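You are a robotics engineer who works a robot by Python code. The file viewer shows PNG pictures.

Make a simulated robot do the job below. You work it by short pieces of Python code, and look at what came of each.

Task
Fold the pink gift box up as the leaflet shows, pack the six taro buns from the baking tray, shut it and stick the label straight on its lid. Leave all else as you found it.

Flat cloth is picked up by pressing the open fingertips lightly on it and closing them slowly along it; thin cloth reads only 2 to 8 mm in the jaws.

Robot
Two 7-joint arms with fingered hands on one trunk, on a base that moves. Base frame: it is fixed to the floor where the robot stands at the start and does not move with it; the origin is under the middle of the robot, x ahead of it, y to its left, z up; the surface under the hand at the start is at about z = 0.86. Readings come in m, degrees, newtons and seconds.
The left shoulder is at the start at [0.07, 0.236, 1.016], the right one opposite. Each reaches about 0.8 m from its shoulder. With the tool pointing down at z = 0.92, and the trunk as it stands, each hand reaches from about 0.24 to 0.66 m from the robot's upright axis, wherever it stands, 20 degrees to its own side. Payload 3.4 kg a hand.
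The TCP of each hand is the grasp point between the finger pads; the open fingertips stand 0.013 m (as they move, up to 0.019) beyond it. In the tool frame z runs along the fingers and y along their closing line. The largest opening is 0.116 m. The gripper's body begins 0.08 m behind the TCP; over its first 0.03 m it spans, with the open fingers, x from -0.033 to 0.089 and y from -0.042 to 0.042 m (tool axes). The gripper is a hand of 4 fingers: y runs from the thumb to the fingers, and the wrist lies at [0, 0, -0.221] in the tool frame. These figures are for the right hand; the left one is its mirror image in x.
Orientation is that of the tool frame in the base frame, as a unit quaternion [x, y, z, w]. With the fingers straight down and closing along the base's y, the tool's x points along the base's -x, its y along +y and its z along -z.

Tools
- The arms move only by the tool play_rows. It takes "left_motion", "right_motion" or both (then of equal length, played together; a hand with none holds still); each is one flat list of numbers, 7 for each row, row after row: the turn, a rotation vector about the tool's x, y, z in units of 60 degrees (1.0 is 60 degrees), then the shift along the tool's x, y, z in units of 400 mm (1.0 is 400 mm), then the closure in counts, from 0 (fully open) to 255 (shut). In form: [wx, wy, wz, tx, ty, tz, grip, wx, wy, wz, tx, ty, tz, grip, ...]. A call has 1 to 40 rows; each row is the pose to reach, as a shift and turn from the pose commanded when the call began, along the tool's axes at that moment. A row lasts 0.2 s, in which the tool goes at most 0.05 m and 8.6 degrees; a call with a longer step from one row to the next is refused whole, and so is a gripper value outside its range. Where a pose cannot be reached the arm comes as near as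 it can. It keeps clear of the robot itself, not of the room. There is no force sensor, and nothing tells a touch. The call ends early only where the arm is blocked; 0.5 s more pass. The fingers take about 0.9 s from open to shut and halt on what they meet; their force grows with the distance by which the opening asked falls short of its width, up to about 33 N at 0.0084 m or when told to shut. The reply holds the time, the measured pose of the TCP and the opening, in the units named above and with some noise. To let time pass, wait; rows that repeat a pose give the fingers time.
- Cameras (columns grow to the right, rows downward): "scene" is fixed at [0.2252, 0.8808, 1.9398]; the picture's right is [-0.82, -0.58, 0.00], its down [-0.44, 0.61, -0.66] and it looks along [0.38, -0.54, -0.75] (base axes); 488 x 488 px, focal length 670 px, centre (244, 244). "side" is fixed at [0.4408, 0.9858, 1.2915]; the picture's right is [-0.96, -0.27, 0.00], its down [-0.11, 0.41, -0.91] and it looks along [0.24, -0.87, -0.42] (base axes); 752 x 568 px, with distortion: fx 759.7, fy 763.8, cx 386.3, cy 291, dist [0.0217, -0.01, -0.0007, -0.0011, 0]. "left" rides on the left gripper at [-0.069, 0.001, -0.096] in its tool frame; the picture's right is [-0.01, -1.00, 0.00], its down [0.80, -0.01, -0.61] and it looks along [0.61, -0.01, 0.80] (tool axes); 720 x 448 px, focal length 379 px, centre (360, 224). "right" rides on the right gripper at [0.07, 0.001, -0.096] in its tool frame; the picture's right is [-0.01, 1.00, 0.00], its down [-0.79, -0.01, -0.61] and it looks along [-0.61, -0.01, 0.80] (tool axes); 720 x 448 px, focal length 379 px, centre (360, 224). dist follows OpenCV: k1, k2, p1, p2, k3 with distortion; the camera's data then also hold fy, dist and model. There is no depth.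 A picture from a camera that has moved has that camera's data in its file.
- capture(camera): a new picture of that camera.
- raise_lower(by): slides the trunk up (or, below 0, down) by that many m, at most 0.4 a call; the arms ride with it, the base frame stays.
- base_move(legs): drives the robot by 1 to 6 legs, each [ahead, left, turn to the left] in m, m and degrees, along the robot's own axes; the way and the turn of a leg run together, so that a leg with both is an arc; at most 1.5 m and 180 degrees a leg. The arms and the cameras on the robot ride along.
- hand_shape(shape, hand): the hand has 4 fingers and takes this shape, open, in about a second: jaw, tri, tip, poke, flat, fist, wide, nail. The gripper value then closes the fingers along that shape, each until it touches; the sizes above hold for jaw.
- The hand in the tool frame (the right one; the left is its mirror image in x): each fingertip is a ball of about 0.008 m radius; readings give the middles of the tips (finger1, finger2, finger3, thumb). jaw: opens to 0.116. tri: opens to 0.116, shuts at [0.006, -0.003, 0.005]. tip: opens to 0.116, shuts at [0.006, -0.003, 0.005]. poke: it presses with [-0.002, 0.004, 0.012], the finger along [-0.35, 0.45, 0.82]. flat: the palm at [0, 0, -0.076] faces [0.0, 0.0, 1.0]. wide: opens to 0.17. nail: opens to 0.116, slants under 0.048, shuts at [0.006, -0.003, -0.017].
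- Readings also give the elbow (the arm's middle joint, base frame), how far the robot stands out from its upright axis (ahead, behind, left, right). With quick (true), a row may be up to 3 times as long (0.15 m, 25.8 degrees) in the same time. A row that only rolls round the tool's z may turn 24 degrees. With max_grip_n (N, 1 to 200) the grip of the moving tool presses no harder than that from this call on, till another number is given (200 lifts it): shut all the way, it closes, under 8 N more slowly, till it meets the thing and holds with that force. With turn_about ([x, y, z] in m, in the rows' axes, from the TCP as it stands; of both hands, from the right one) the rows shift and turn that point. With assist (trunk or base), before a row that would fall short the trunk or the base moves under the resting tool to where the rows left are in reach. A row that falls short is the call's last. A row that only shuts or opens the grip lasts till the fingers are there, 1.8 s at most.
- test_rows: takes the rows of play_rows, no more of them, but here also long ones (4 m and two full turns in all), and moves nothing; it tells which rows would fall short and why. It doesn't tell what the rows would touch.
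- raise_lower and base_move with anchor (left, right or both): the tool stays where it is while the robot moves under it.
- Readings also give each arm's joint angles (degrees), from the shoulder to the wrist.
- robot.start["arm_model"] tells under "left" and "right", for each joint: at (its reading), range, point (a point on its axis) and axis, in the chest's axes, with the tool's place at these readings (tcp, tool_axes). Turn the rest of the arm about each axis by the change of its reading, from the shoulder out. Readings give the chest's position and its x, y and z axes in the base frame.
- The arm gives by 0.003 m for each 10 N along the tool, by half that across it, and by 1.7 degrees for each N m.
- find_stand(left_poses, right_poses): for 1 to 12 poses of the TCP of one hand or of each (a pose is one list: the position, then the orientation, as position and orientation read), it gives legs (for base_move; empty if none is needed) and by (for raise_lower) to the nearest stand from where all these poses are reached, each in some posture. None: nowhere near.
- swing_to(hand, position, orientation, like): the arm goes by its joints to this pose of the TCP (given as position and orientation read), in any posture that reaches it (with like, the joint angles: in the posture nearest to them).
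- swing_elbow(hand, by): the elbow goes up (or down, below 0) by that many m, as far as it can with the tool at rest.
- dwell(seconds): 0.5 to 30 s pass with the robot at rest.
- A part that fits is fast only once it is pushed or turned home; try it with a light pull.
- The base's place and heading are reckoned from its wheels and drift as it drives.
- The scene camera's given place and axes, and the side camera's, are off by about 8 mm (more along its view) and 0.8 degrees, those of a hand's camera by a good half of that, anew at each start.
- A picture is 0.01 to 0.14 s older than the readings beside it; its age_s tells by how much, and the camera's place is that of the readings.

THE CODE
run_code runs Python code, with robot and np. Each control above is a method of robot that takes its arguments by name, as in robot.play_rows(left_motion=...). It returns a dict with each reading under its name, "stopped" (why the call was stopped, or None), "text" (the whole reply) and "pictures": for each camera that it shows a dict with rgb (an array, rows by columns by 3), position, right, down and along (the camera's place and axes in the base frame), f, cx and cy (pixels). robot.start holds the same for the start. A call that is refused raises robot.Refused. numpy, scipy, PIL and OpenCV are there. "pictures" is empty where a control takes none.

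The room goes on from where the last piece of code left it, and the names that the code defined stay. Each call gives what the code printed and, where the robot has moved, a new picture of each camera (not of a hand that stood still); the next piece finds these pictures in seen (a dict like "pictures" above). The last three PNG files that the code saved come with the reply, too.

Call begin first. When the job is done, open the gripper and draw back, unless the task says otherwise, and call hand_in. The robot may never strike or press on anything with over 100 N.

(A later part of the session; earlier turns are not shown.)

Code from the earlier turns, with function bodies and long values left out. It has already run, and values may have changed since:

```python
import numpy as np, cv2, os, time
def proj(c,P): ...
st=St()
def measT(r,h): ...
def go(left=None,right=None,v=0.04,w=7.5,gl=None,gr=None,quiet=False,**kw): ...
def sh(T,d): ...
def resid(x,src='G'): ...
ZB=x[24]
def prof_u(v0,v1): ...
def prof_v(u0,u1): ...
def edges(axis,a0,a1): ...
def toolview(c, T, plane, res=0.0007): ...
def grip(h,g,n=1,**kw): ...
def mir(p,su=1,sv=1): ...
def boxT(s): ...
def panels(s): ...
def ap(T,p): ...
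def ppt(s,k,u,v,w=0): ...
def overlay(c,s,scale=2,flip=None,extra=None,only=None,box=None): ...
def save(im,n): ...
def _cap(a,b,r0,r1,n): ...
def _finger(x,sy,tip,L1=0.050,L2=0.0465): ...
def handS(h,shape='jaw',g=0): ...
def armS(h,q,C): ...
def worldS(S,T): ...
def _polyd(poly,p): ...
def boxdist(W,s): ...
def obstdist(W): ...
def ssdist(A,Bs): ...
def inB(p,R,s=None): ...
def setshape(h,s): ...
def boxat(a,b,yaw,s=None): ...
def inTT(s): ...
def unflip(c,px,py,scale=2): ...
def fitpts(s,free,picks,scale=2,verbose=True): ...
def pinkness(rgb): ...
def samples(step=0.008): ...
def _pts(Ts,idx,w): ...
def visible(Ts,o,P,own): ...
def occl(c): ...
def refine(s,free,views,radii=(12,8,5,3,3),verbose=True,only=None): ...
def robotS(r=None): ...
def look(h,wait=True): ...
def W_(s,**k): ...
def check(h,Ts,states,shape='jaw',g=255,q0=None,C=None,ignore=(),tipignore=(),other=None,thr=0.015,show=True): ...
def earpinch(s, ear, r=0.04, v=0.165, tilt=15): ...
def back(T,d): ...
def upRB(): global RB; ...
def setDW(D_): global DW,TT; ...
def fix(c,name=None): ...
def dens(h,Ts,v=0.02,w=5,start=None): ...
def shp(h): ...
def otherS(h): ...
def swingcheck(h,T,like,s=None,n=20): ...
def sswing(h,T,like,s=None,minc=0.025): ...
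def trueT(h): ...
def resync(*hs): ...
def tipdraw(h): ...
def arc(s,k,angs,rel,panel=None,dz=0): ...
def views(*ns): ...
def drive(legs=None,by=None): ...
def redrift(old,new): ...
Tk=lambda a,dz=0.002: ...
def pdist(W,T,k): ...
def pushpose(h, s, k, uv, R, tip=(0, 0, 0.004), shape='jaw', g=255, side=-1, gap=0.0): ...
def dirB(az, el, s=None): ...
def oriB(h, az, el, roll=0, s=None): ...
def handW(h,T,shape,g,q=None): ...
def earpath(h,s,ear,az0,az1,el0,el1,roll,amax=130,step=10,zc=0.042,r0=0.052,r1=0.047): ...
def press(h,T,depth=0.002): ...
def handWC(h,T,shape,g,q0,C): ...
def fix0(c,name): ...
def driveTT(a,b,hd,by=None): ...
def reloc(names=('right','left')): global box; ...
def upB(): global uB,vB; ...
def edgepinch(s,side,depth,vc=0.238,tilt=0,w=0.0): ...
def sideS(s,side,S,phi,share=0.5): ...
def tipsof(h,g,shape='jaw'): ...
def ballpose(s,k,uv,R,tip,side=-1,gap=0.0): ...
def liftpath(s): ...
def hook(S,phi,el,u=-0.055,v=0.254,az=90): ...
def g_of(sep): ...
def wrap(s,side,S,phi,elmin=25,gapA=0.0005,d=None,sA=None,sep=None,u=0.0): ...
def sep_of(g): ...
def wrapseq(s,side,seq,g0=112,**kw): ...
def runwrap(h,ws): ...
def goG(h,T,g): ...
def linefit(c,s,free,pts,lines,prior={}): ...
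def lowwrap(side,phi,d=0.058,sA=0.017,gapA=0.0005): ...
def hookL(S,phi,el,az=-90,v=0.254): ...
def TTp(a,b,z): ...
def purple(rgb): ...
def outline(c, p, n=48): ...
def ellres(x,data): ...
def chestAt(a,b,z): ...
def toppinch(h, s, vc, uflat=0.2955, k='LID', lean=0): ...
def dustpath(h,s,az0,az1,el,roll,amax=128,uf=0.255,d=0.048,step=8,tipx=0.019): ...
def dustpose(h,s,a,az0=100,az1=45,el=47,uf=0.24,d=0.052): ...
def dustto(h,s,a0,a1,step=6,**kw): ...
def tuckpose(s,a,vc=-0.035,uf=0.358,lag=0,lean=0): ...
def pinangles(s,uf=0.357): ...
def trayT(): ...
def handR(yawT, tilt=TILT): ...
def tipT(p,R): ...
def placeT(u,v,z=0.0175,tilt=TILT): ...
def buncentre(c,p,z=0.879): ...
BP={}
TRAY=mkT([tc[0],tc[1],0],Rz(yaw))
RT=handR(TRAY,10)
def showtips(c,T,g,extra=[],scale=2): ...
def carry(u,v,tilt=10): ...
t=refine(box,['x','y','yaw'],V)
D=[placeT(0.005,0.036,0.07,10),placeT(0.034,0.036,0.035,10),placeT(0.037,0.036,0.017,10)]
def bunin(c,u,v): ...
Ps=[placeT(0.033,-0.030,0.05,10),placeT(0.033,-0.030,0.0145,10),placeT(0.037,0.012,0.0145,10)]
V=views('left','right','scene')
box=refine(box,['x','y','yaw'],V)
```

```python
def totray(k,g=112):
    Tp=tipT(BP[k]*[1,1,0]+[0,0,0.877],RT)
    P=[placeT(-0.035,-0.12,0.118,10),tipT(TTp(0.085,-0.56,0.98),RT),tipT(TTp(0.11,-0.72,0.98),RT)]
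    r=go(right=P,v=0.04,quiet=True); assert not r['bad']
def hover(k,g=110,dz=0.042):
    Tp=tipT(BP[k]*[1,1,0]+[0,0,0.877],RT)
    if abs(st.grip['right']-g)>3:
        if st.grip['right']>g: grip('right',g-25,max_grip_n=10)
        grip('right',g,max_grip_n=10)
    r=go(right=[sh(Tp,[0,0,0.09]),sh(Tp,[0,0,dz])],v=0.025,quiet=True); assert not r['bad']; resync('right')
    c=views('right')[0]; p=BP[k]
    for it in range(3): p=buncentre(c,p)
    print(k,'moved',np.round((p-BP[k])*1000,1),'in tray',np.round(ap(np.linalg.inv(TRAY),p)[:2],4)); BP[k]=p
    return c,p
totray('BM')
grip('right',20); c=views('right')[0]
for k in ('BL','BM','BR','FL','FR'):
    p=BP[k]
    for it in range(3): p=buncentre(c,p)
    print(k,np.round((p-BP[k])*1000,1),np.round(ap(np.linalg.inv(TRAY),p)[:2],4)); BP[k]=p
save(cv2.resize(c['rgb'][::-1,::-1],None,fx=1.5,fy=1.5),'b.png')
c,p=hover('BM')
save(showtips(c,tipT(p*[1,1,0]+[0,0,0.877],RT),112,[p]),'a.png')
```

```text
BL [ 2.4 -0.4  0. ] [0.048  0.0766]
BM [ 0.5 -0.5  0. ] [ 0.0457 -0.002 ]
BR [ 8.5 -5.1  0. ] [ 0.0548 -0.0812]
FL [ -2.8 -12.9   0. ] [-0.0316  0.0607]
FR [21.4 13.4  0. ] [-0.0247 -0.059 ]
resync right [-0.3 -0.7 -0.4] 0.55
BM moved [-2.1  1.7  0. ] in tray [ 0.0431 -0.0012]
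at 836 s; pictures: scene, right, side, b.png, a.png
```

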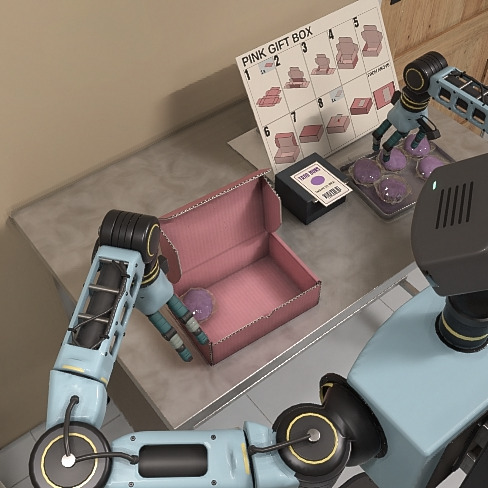

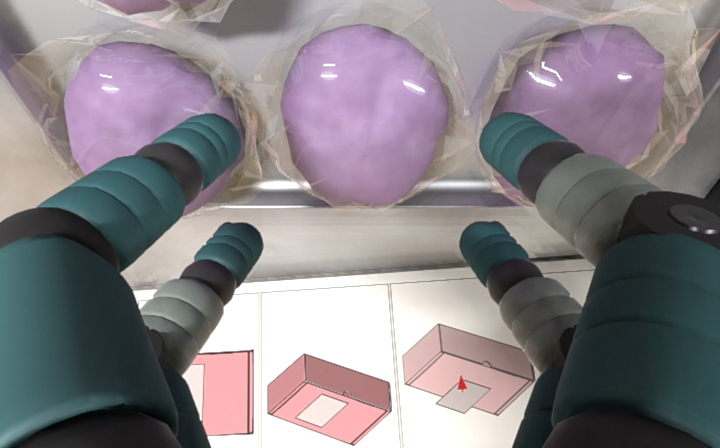

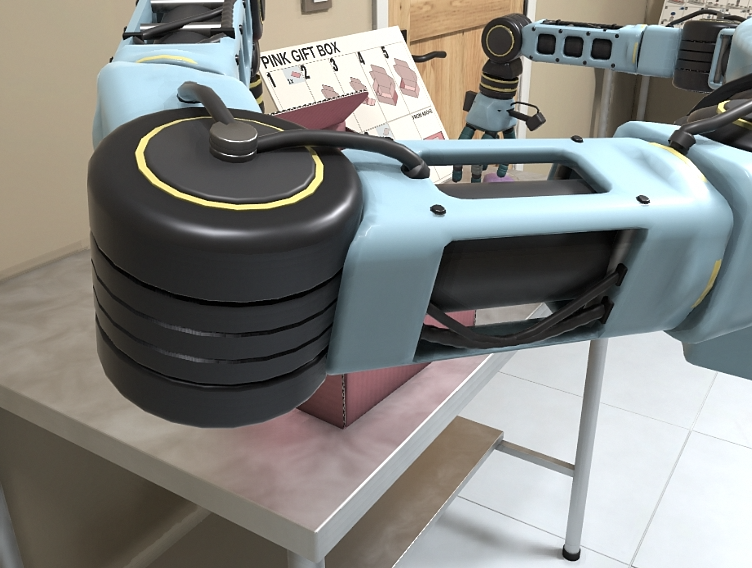

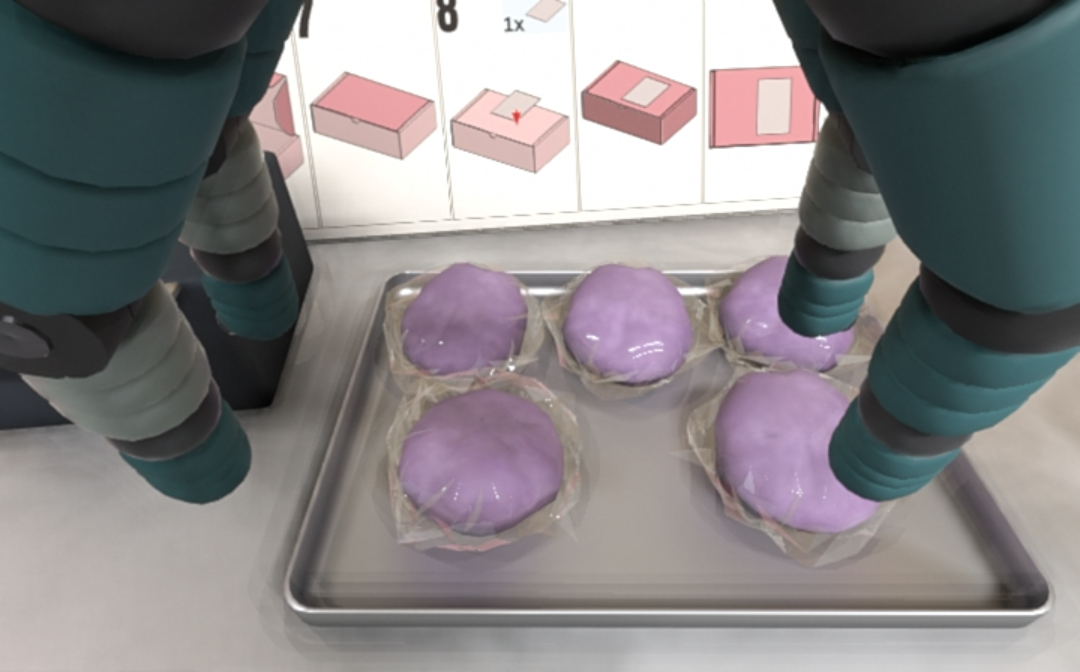

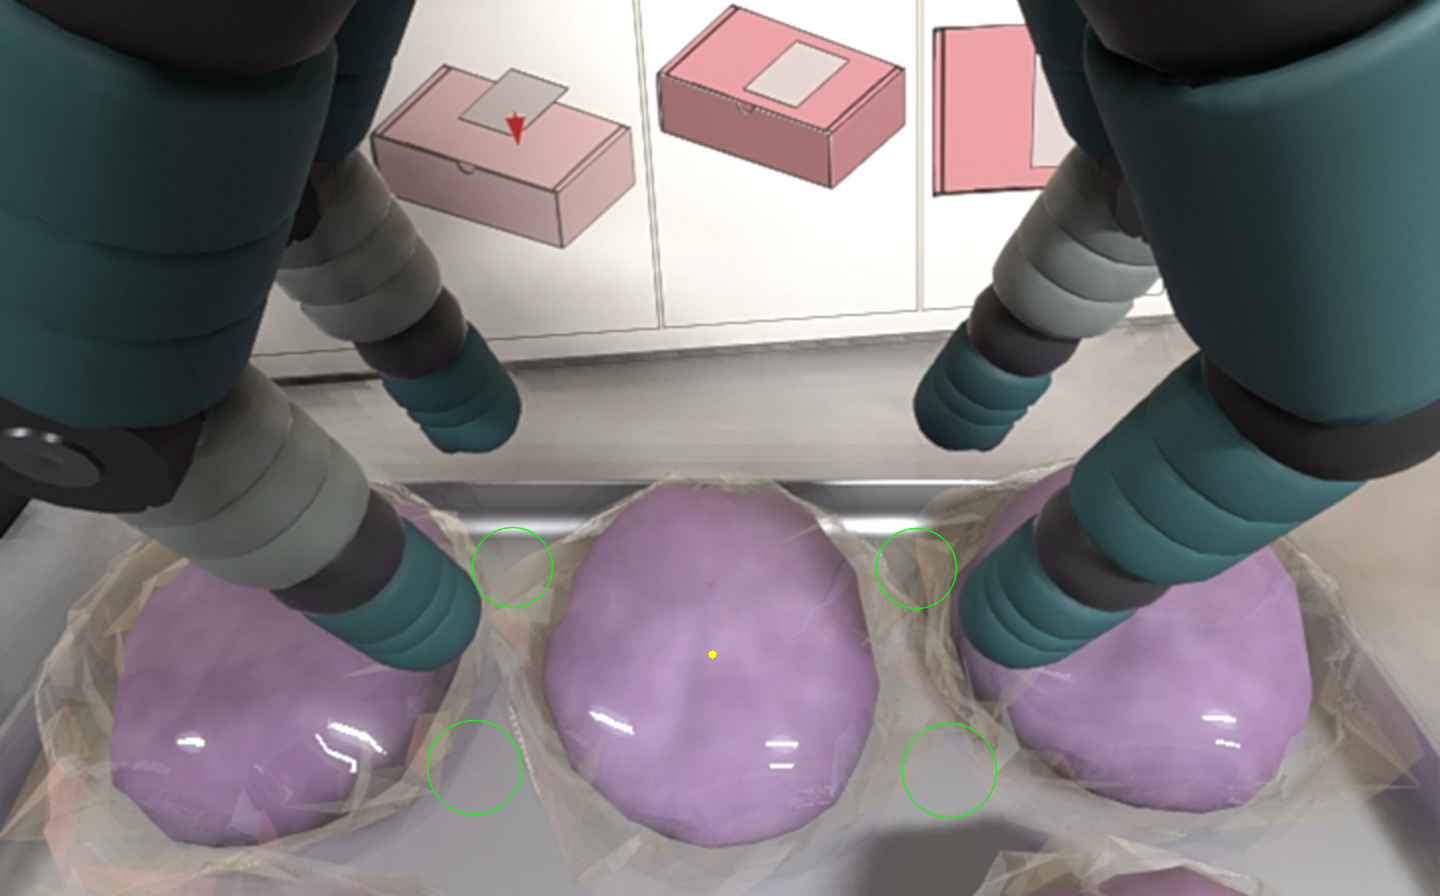

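```python
def take(p,z=0.878,g=143,off=np.zeros(3)):
    Tp=tipT(p*[1,1,0]+[0,0,z]+off,RT)
    r=go(right=[sh(Tp,[0,0,0.03]),Tp],v=0.006,quiet=True); assert not r['bad']
    print('down err',np.round((measT(r,'right')[:3,3]-Tp[:3,3])*1000,1))
    grip('right',g,n=3,max_grip_n=4); st.last=robot.dwell(seconds=0.5)
    c1=look('right')
    r=go(right=sh(Tp,[0,0,0.03]),v=0.005,quiet=True); r=go(right=sh(Tp,[0,0,0.09]),v=0.012,quiet=True)
    c2=views('right')[0]; print('gap',st.last['right_finger_gap'],st.last['right_fingertips'])
    save(np.vstack([c1['rgb'][::-1,::-1],c2['rgb'][::-1,::-1]]),'a.png')
take(p)
```

```text
down err [ 2.4  0.2 -0.9]
gap 0.0473 [[0.0195, 0.0315, 0.005], [-0.0198, 0.0352, 0.0052], [-0.0186, -0.0313, 0.0049], [0.0188, -0.0312, 0.0063]]
at 844 s; pictures: scene, right, side, a.png
```

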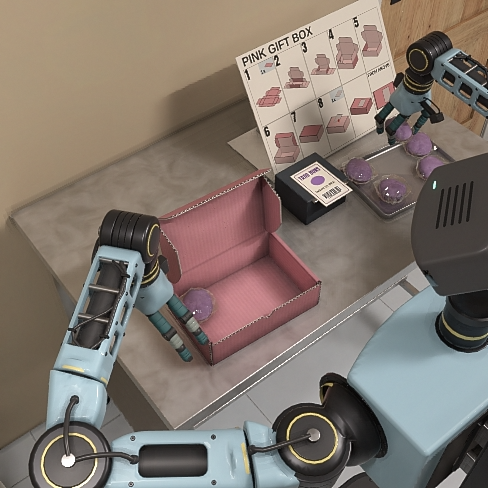

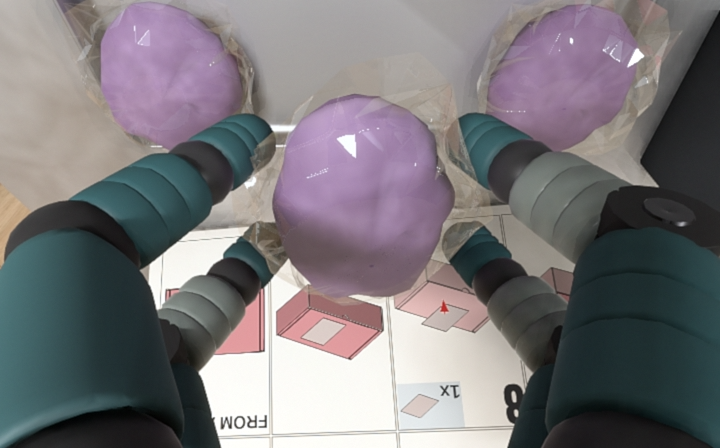

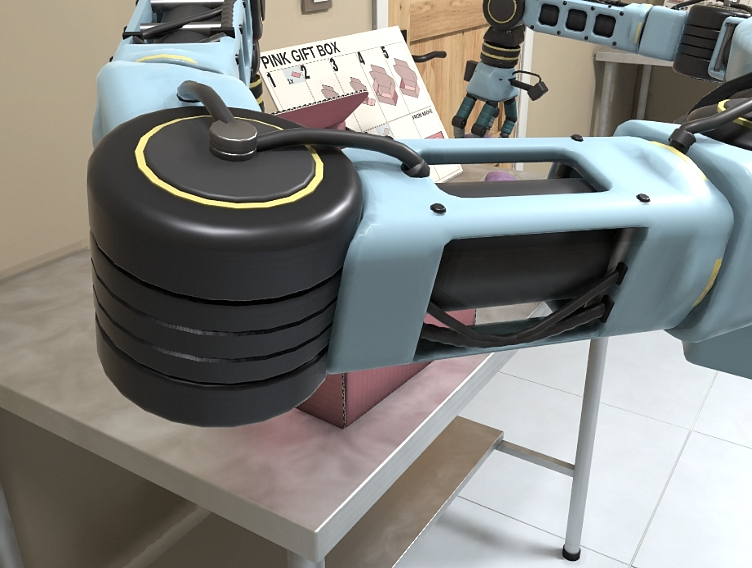

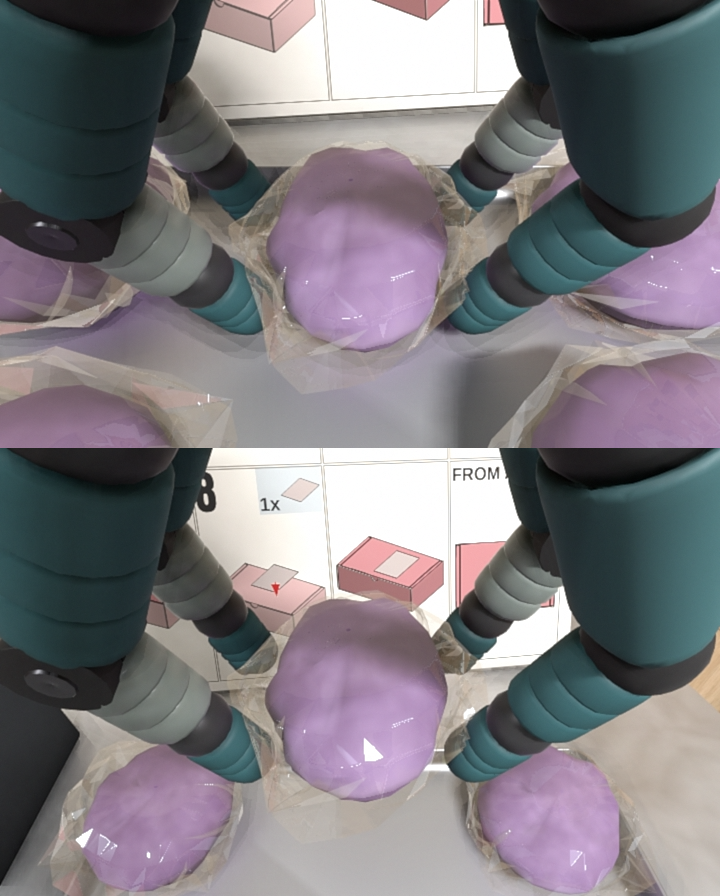

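```python
def put(u,v,tilt=10,z=0.0175,gopen=92,show=True):
    P=carry(u,v,tilt); r=go(right=P,v=0.025,w=5,quiet=True); assert not r['bad']; resync('right')
    D=[placeT(min(u,0.005),v,0.07,tilt),placeT(u-0.002*(u>0),v,0.04,tilt),placeT(u,v,z,tilt)]
    check('right',dens('right',D),box,'jaw',gopen,thr=0.012,ignore=('base','table'))
    r=go(right=D,v=0.01,quiet=True); assert not r['bad']
    print('err',np.round((measT(r,'right')[:3,3]-D[-1][:3,3])*1000,1),'gap',st.last['right_finger_gap'])
    grip('right',gopen,max_grip_n=10); print(st.last['right_fingertips'])
    r=go(right=[placeT(u-0.003*(u>0),v,0.055,tilt),placeT(min(u,0.01),v*0.6,0.08,tilt)],v=0.008,quiet=True)
    V=views('left','right','scene'); return V
V=put(0.040,-0.037)
b2=bunin(V[1],0.037,-0.036); print(np.round(b2,4))
save(overlay(V[1],box,2),'a.png')
```

```text
resync right [ 2.4  0.7 -1.1] 0.43
 IKerr 0.0000 margin 24 q0 [ 90.  16. -88.  97.  80. -91.  -5.] q1 [ 86.  14. -96.  86.  76. -80. -12.] elbowmin 86
  near: DR 9.6@5 f3.6, TUCK 11.0@5 wrist
err [ 1.9  0.  -0.6] gap 0.0473
[[0.0195, 0.0445, 0.0053], [-0.0193, 0.0467, 0.0044], [-0.0188, -0.0455, 0.0053], [0.0194, -0.0462, 0.005]]
[ 0.0332 -0.0392]
at 861 s; pictures: scene, right, side, a.png
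```

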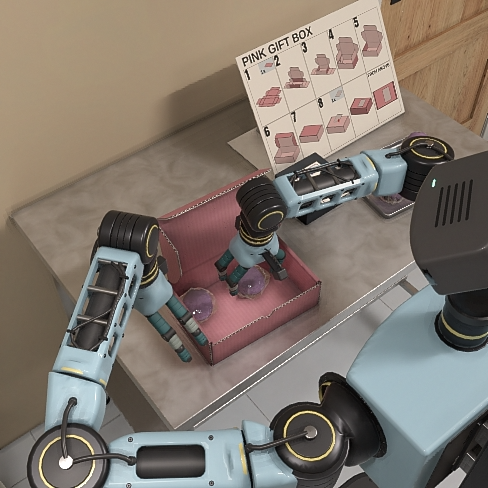

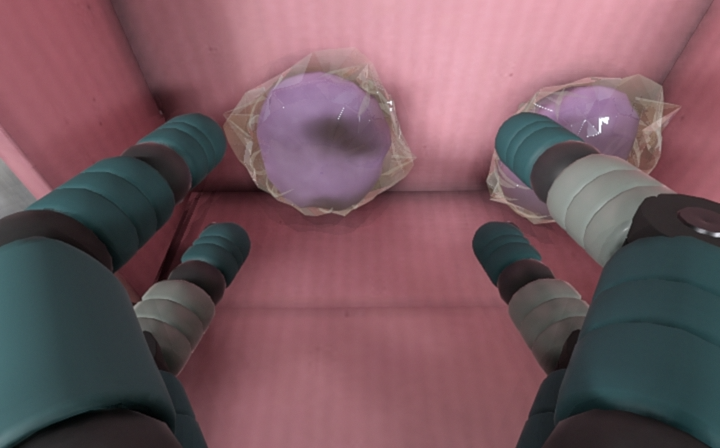

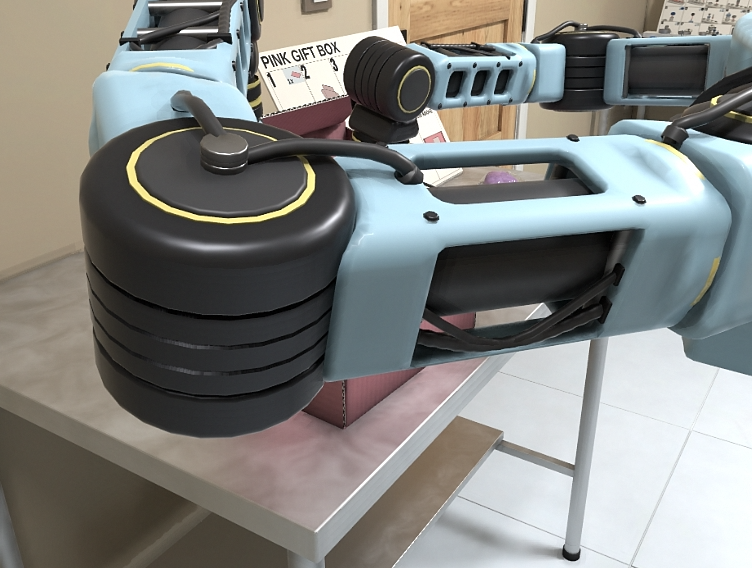

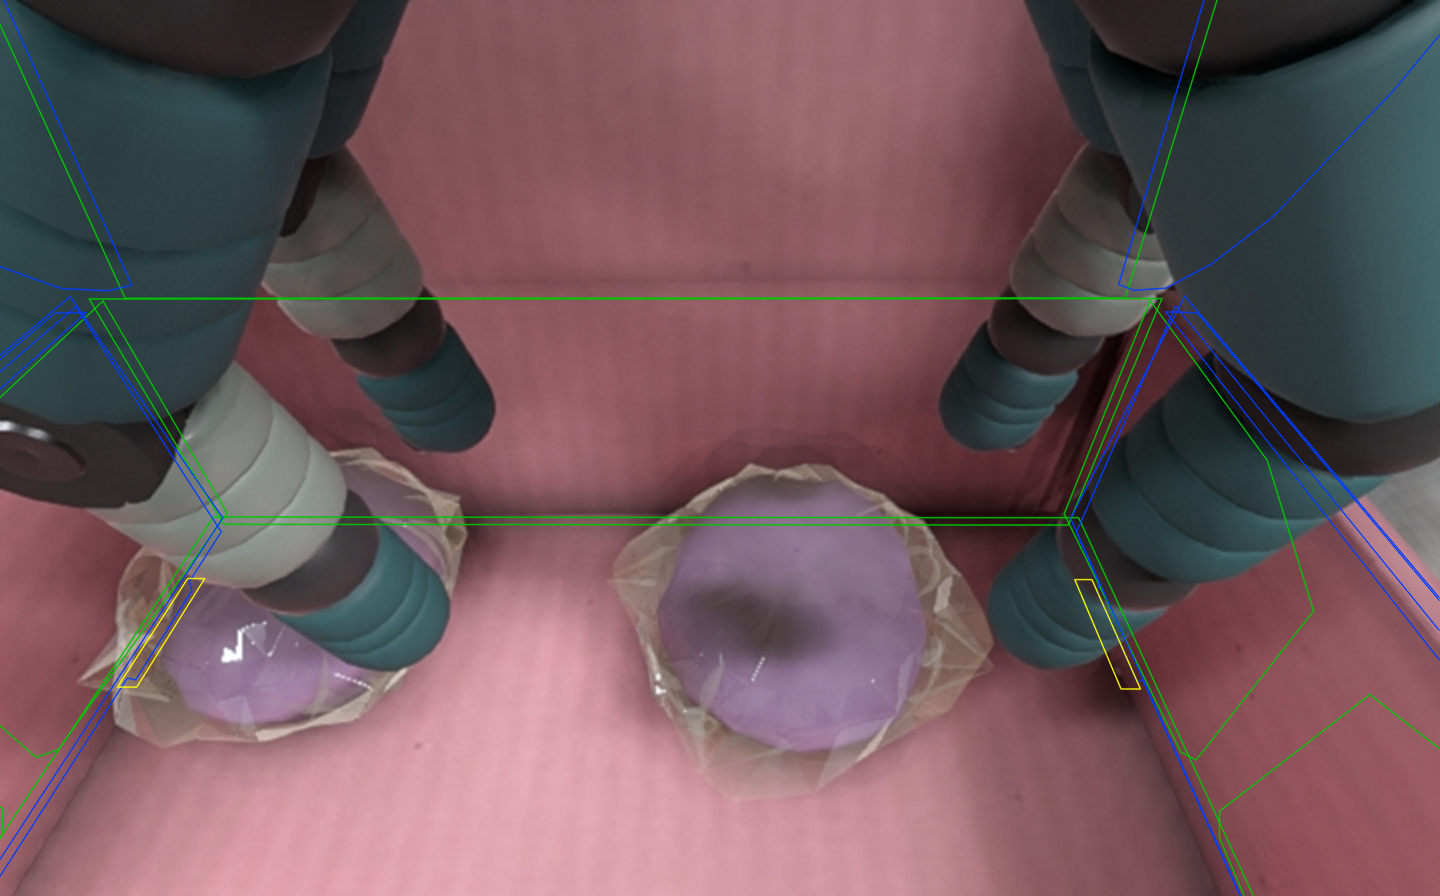

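```python
def slide(u0,v0,u1,v1,tilt=10,g=240):
    r=go(right=placeT(min(u0,0.02),v0,0.08,tilt),v=0.02,quiet=True)
    grip('right',g,max_grip_n=10)
    Ps=[placeT(u0,v0,0.05,tilt),placeT(u0,v0,0.0145,tilt),placeT(u1,v1,0.0145,tilt)]
    check('right',dens('right',Ps),box,'jaw',g,thr=0.012,ignore=('base','table'))
    r=go(right=Ps[0],v=0.015,quiet=True); resync('right')
    r=go(right=Ps[1],v=0.008,quiet=True)
    r=go(right=Ps[2],v=0.004,quiet=True); print('err',np.round((measT(r,'right')[:3,3]-Ps[2][:3,3])*1000,1))
    r=go(right=[placeT(u1,v1*0.4,0.02,tilt),placeT(min(u1,0.01),0.0,0.085,tilt)],v=0.012,quiet=True)
def inspect_():
    r=go(right=placeT(-0.055,0.0,0.125,4),v=0.025,quiet=True)
    grip('right',0)
    return views('left','right','scene')
slide(0.031,0.018,0.038,-0.019)
V=inspect_()
box=refine(box,['x','y','yaw'],V); upB()
print(np.round(bunin(V[1],0.037,0.074),4),np.round(bunin(V[1],0.037,-0.074),4))
save(overlay(V[1],box,2),'a.png')
```

```text
IKerr 0.0000 margin 26 q0 [ 86.   4. -88.  79.  76. -89. -10.] q1 [ 84.  10. -94.  83.  75. -82. -12.] elbowmin 76
  near: 
resync right [ 3.2  0.9 -2.1] 0.20
err [-2.3 -1.3  0.7]
refine x=0.6761(0.1) y=0.2763(0.3) yaw=-20.4(0.1) | n 379 med 1.37
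[0.0378 0.0749] [ 0.0344 -0.0733]
at 874 s; pictures: scene, right, side, a.png
```

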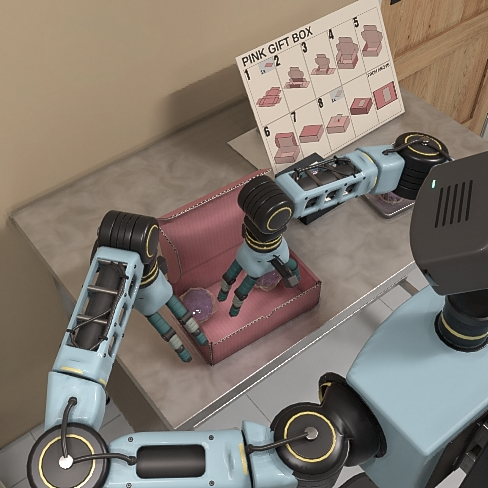

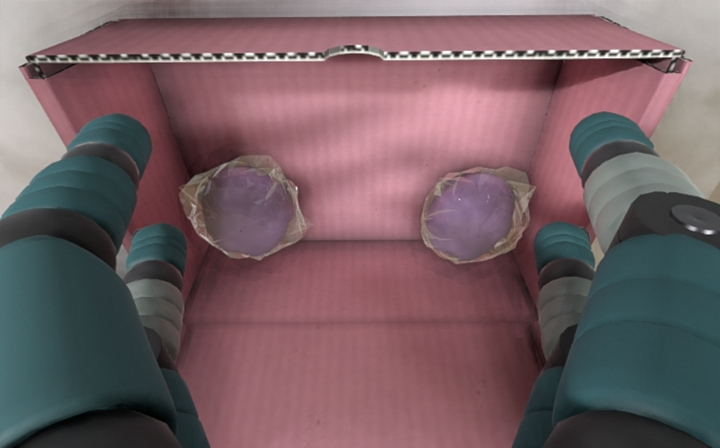

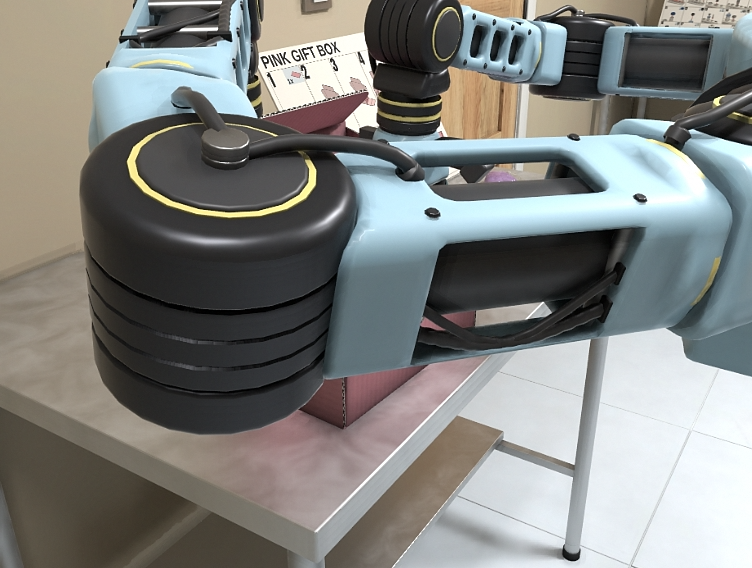

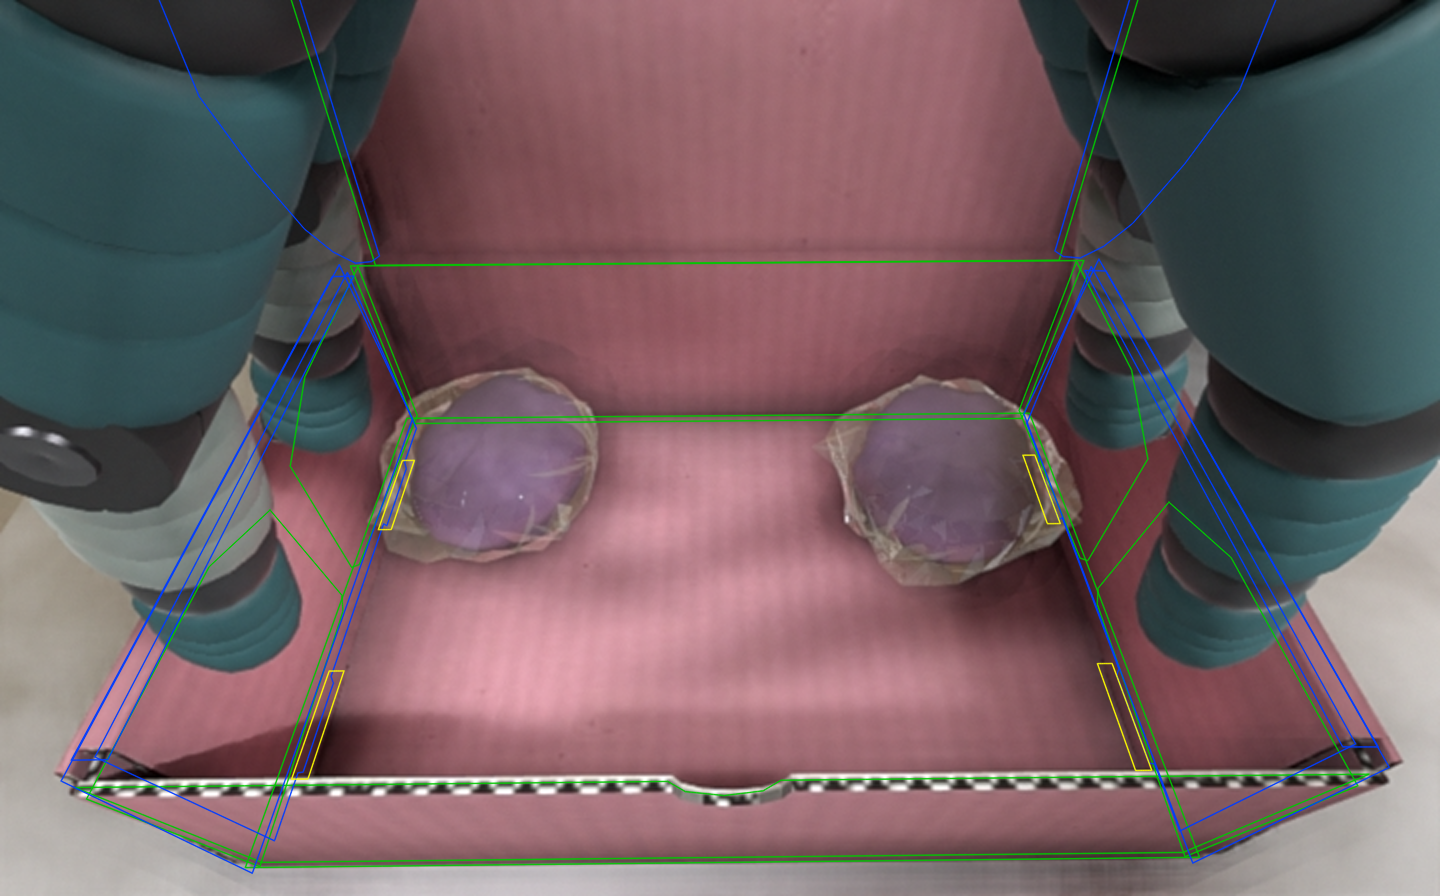

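```python
def traylook(keys):
    P=[placeT(-0.045,-0.12,0.125,8),tipT(TTp(0.085,-0.56,0.99),RT),tipT(ap(TRAY,[-0.04,0,1.01]),RT)]
    r=go(right=P,v=0.04,quiet=True); assert not r['bad']
    grip('right',0); c=views('right')[0]
    for k in keys:
        p=BP[k]
        for it in range(4): p=buncentre(c,p)
        print(k,np.round((p-BP[k])*1000,1),np.round(ap(np.linalg.inv(TRAY),p)[:2],4)); BP[k]=p
    im=cv2.resize(c['rgb'],None,fx=2,fy=2,interpolation=cv2.INTER_CUBIC).copy()
    uv=proj(c,ap(TRAY,[[a*0.09,b*0.1225,0.874] for a,b in ((1,1),(1,-1),(-1,-1),(-1,1))]))*2; cv2.polylines(im,[uv.astype(np.int32)],True,(0,255,0),1)
    for k in keys: cv2.circle(im,tuple((proj(c,BP[k])*2).astype(int).tolist()),4,(255,255,0),-1)
    save(im[::-1,::-1],'b.png'); return c
c=traylook(('BL','BR','FL','FR'))
```

```text
BL [ 6.  17.1  0. ] [0.0469 0.0948]
BR [-5.8 -5.   0. ] [ 0.0513 -0.0881]
FL [-2.3  0.   0. ] [-0.0337  0.0599]
FR [-1.2  2.1  0. ] [-0.0267 -0.0576]
at 880 s; pictures: scene, right, side, b.png
```

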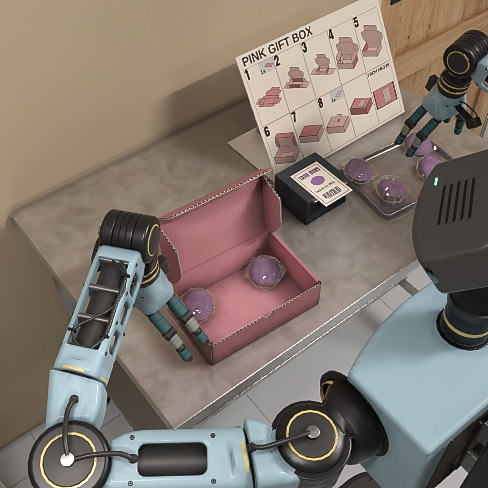

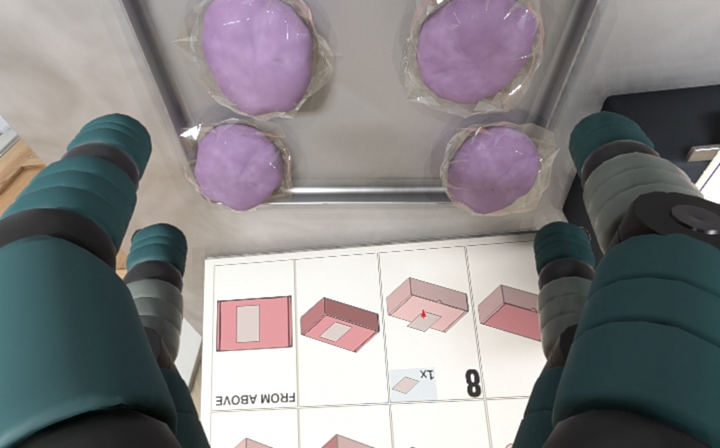

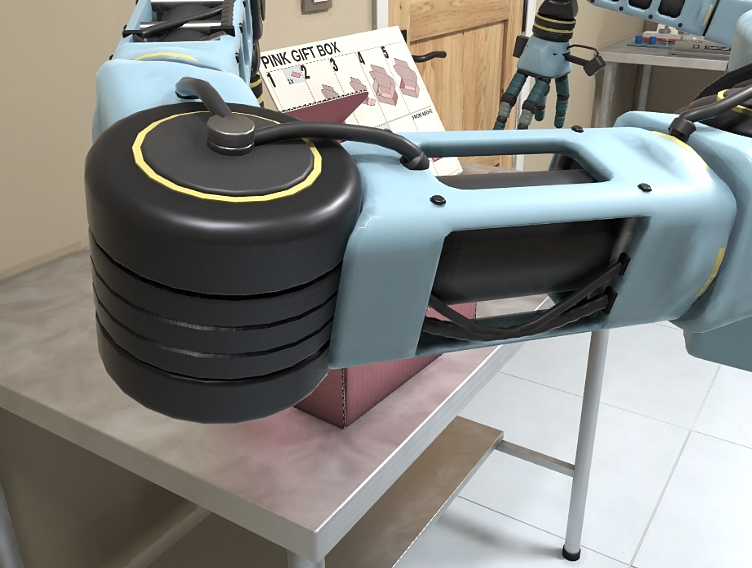

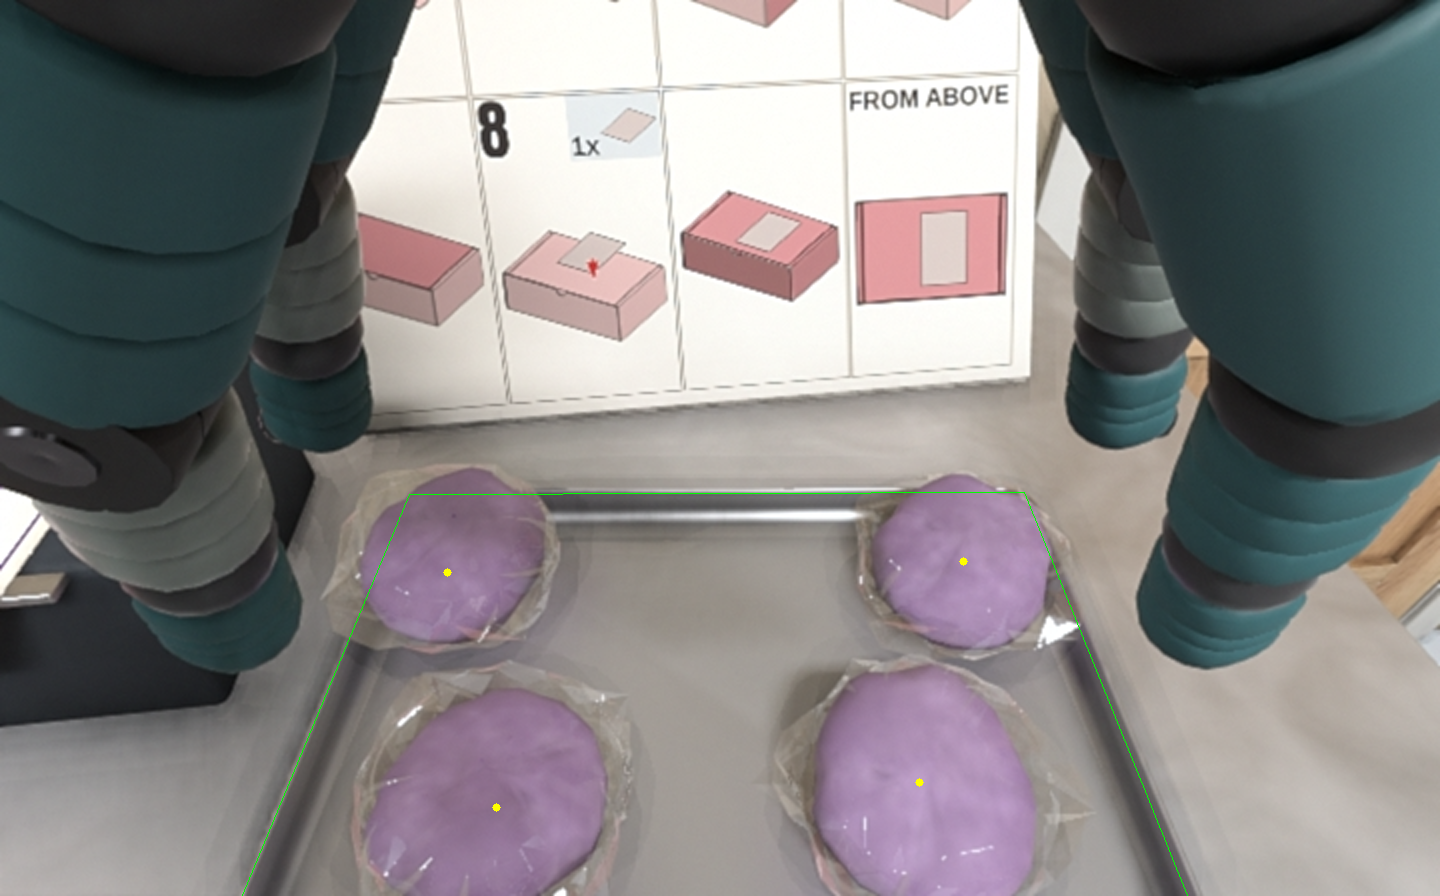

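```python
c,p=hover('FR',g=98)
save(showtips(c,tipT(p*[1,1,0]+[0,0,0.878],RT),98,[p]),'b.png')
assert abs(ap(np.linalg.inv(TRAY),p)[1])<0.066
take(p)
```

```text
resync right [-1.4 -2.2  1.5] 0.33
FR moved [-2.1  1.5  0. ] in tray [-0.0292 -0.0571]
down err [-0.4  1.  -1.5]
gap 0.0484 [[0.0188, 0.0312, 0.0048], [-0.0198, 0.0343, 0.0053], [-0.0196, -0.0325, 0.0053], [0.0198, -0.0323, 0.0043]]
at 892 s; pictures: scene, right, side, b.png, a.png
```

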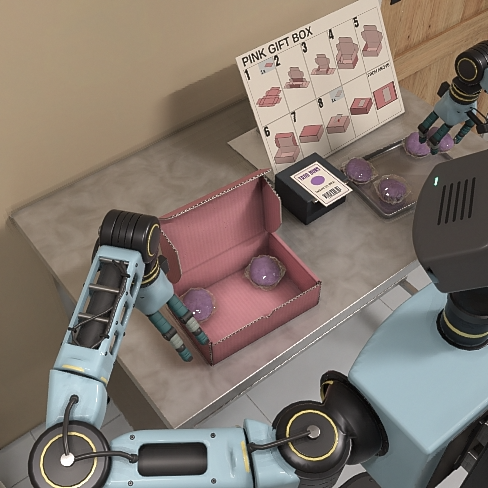

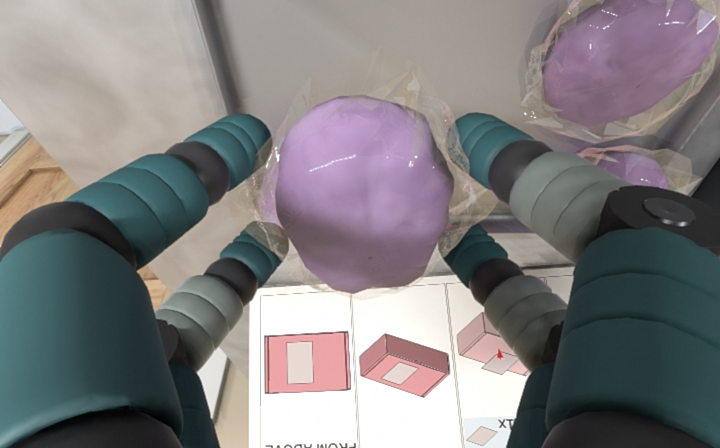

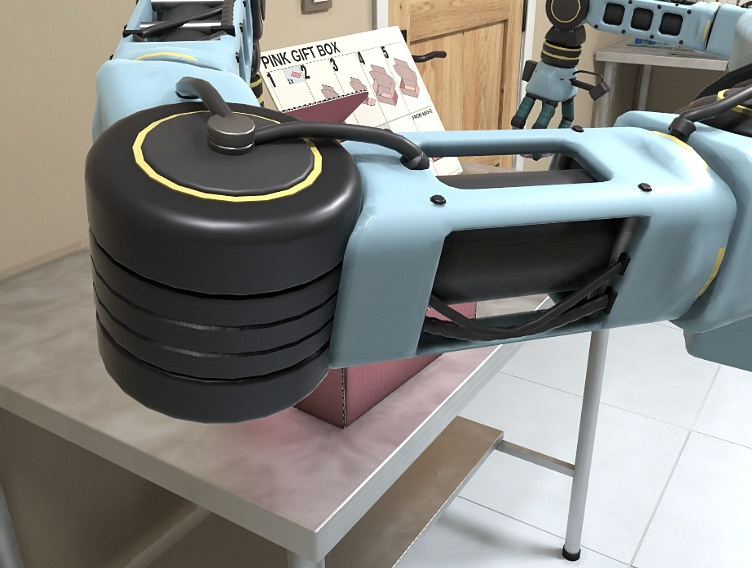

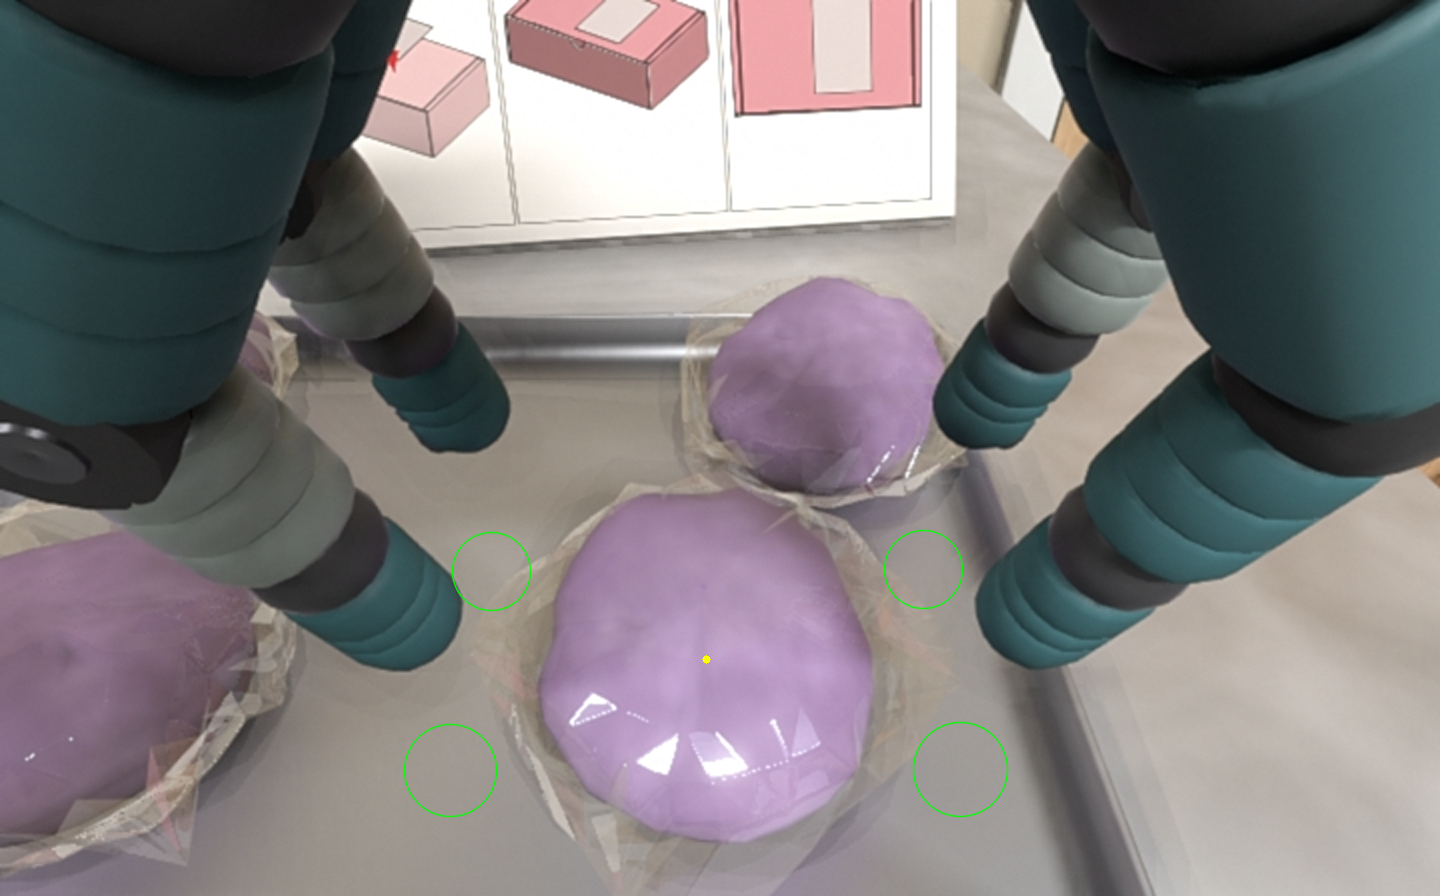

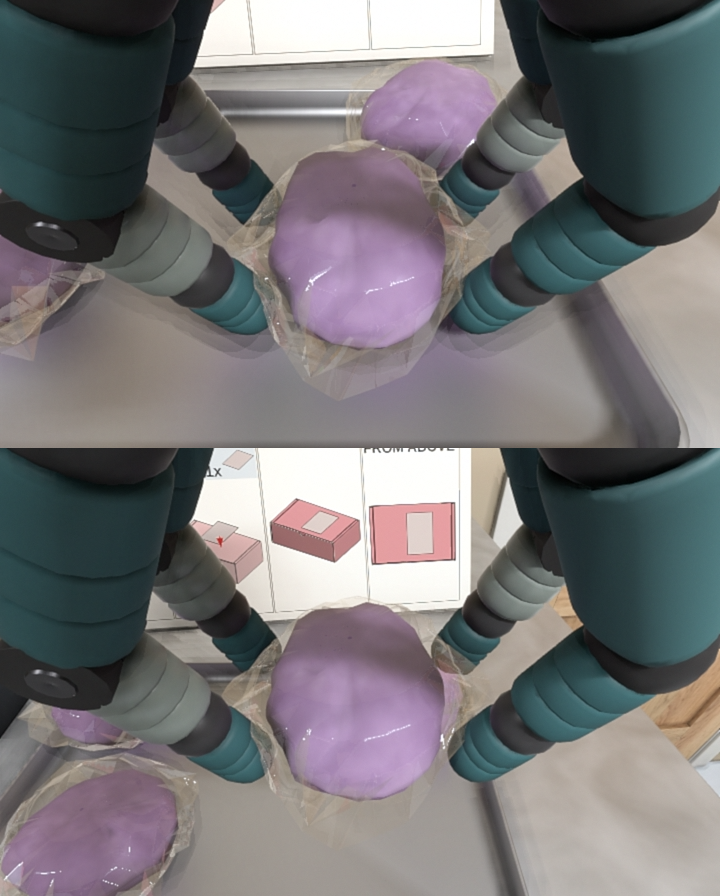

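```python
def put(u,v,tilt=10,z=0.0175,gopen=92):
    P=carry(u,v,tilt); r=go(right=P,v=0.025,w=5,quiet=True); assert not r['bad']; resync('right')
    D=[placeT(min(u,0.015),v,0.085,tilt),placeT(u-0.001*(u>0),v,0.058,tilt),placeT(u,v,z,tilt)]
    check('right',dens('right',D),box,'jaw',gopen,thr=0.012,ignore=('base','table'))
    r=go(right=D[:2],v=0.012,quiet=True); assert not r['bad']
    r=go(right=D[2],v=0.005,quiet=True); assert not r['bad']
    print('err',np.round((measT(r,'right')[:3,3]-D[-1][:3,3])*1000,1),'gap',st.last['right_finger_gap'])
    c1=look('right')
    grip('right',gopen,max_grip_n=10); print(st.last['right_fingertips'])
    r=go(right=placeT(u-0.002*(u>0),v,0.052,tilt),v=0.004,quiet=True)
    c2=views('right')[0]
    save(np.vstack([c1['rgb'][::-1,::-1],c2['rgb'][::-1,::-1]]),'b.png')
put(0.041,0.0,gopen=104)
```

```text
resync right [ 0.3  1.6 -0.8] 0.17
 IKerr 0.0000 margin 22 q0 [ 89.   8. -85.  88.  79. -93.  -8.] q1 [ 85.   6. -95.  78.  77. -81. -13.] elbowmin 78
  near: TUCK 8.2@4 wrist, K 11.2@6 f2.13
err [-1.4  0.2 -2.2] gap 0.0483
[[0.0187, 0.0438, 0.0044], [-0.0191, 0.042, 0.0037], [-0.0184, -0.0442, 0.0038], [0.0188, -0.0434, 0.0052]]
at 908 s; pictures: scene, right, side, b.png
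```

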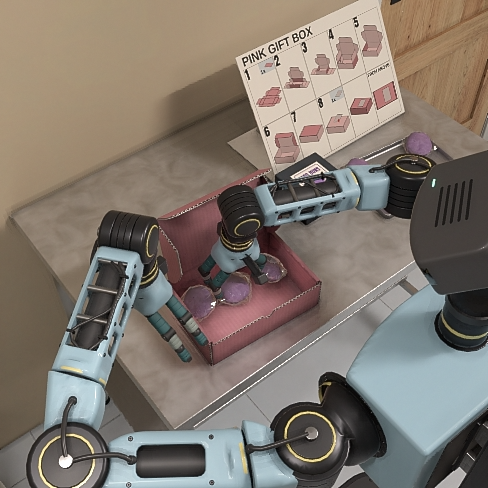

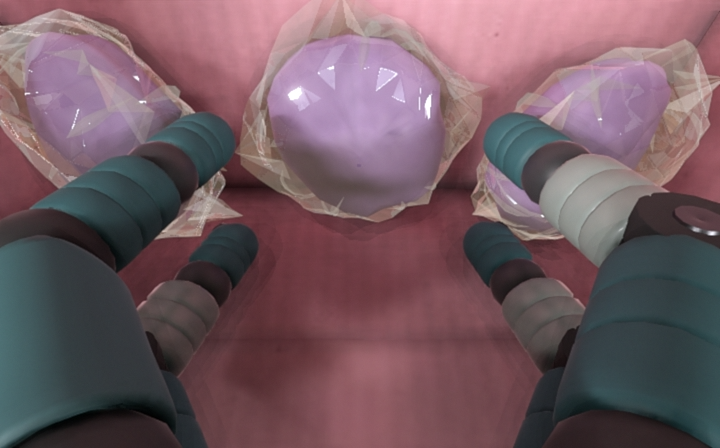

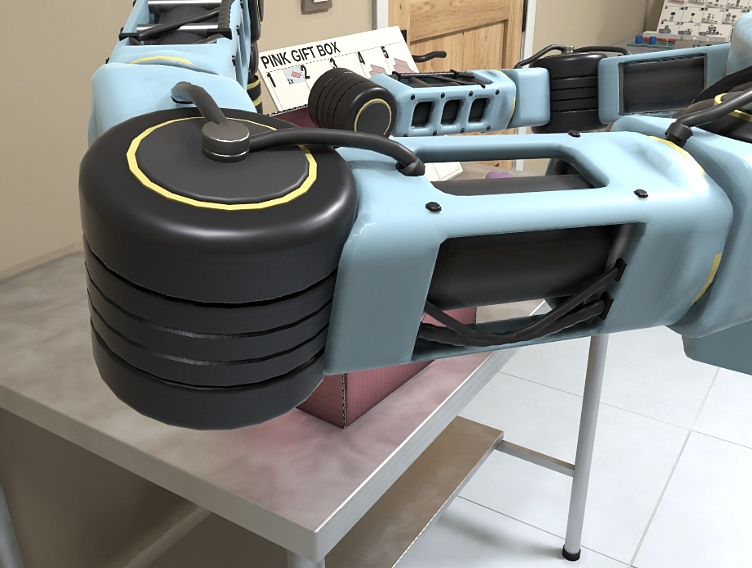

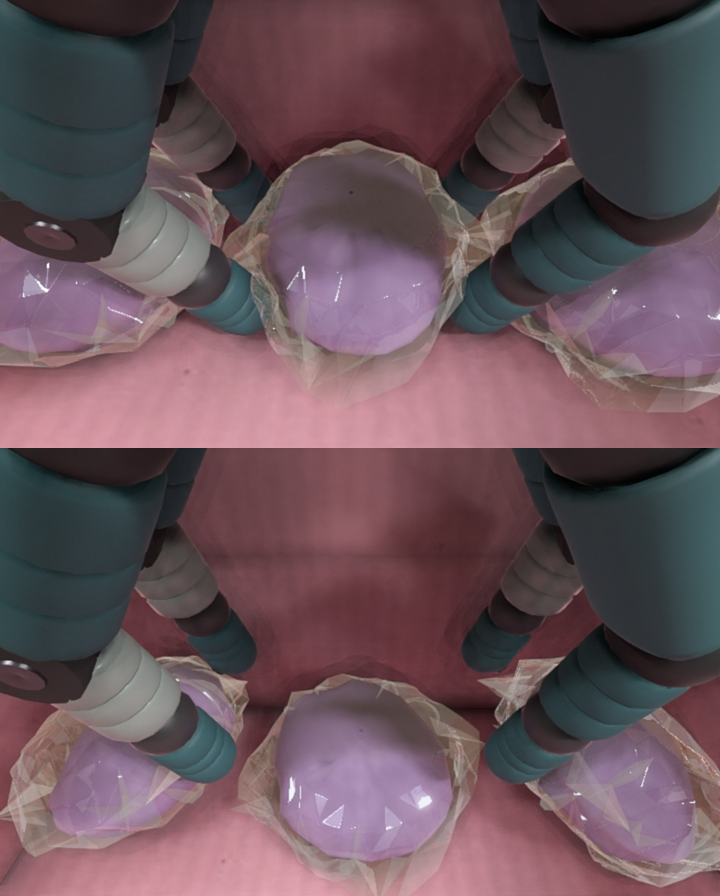

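```python
r=go(right=[placeT(0.034,0,0.07,10),placeT(0.01,0,0.09,10)],v=0.004,quiet=True)
V=inspect_()
st.last=robot.dwell(seconds=2); V=views('left','right','scene')
box=refine(box,['x','y','yaw'],V); upB()
print([np.round(bunin(V[1],0.037,v),4) for v in (0.074,0,-0.074)])
save(cv2.resize(V[1]['rgb'][::-1,::-1],None,fx=2,fy=2,interpolation=cv2.INTER_CUBIC),'a.png')
save(cv2.resize(V[0]['rgb'][::-1,::-1],None,fx=2,fy=2,interpolation=cv2.INTER_CUBIC),'b.png')
```

```text
refine x=0.6760(0.1) y=0.2763(0.2) yaw=-20.7(0.1) | n 409 med 1.32
[array([0.0318, 0.0737]), array([0.0334, 0.0001]), array([ 0.0322, -0.0733])]
at 916 s; pictures: scene, right, side, a.png, b.png
```

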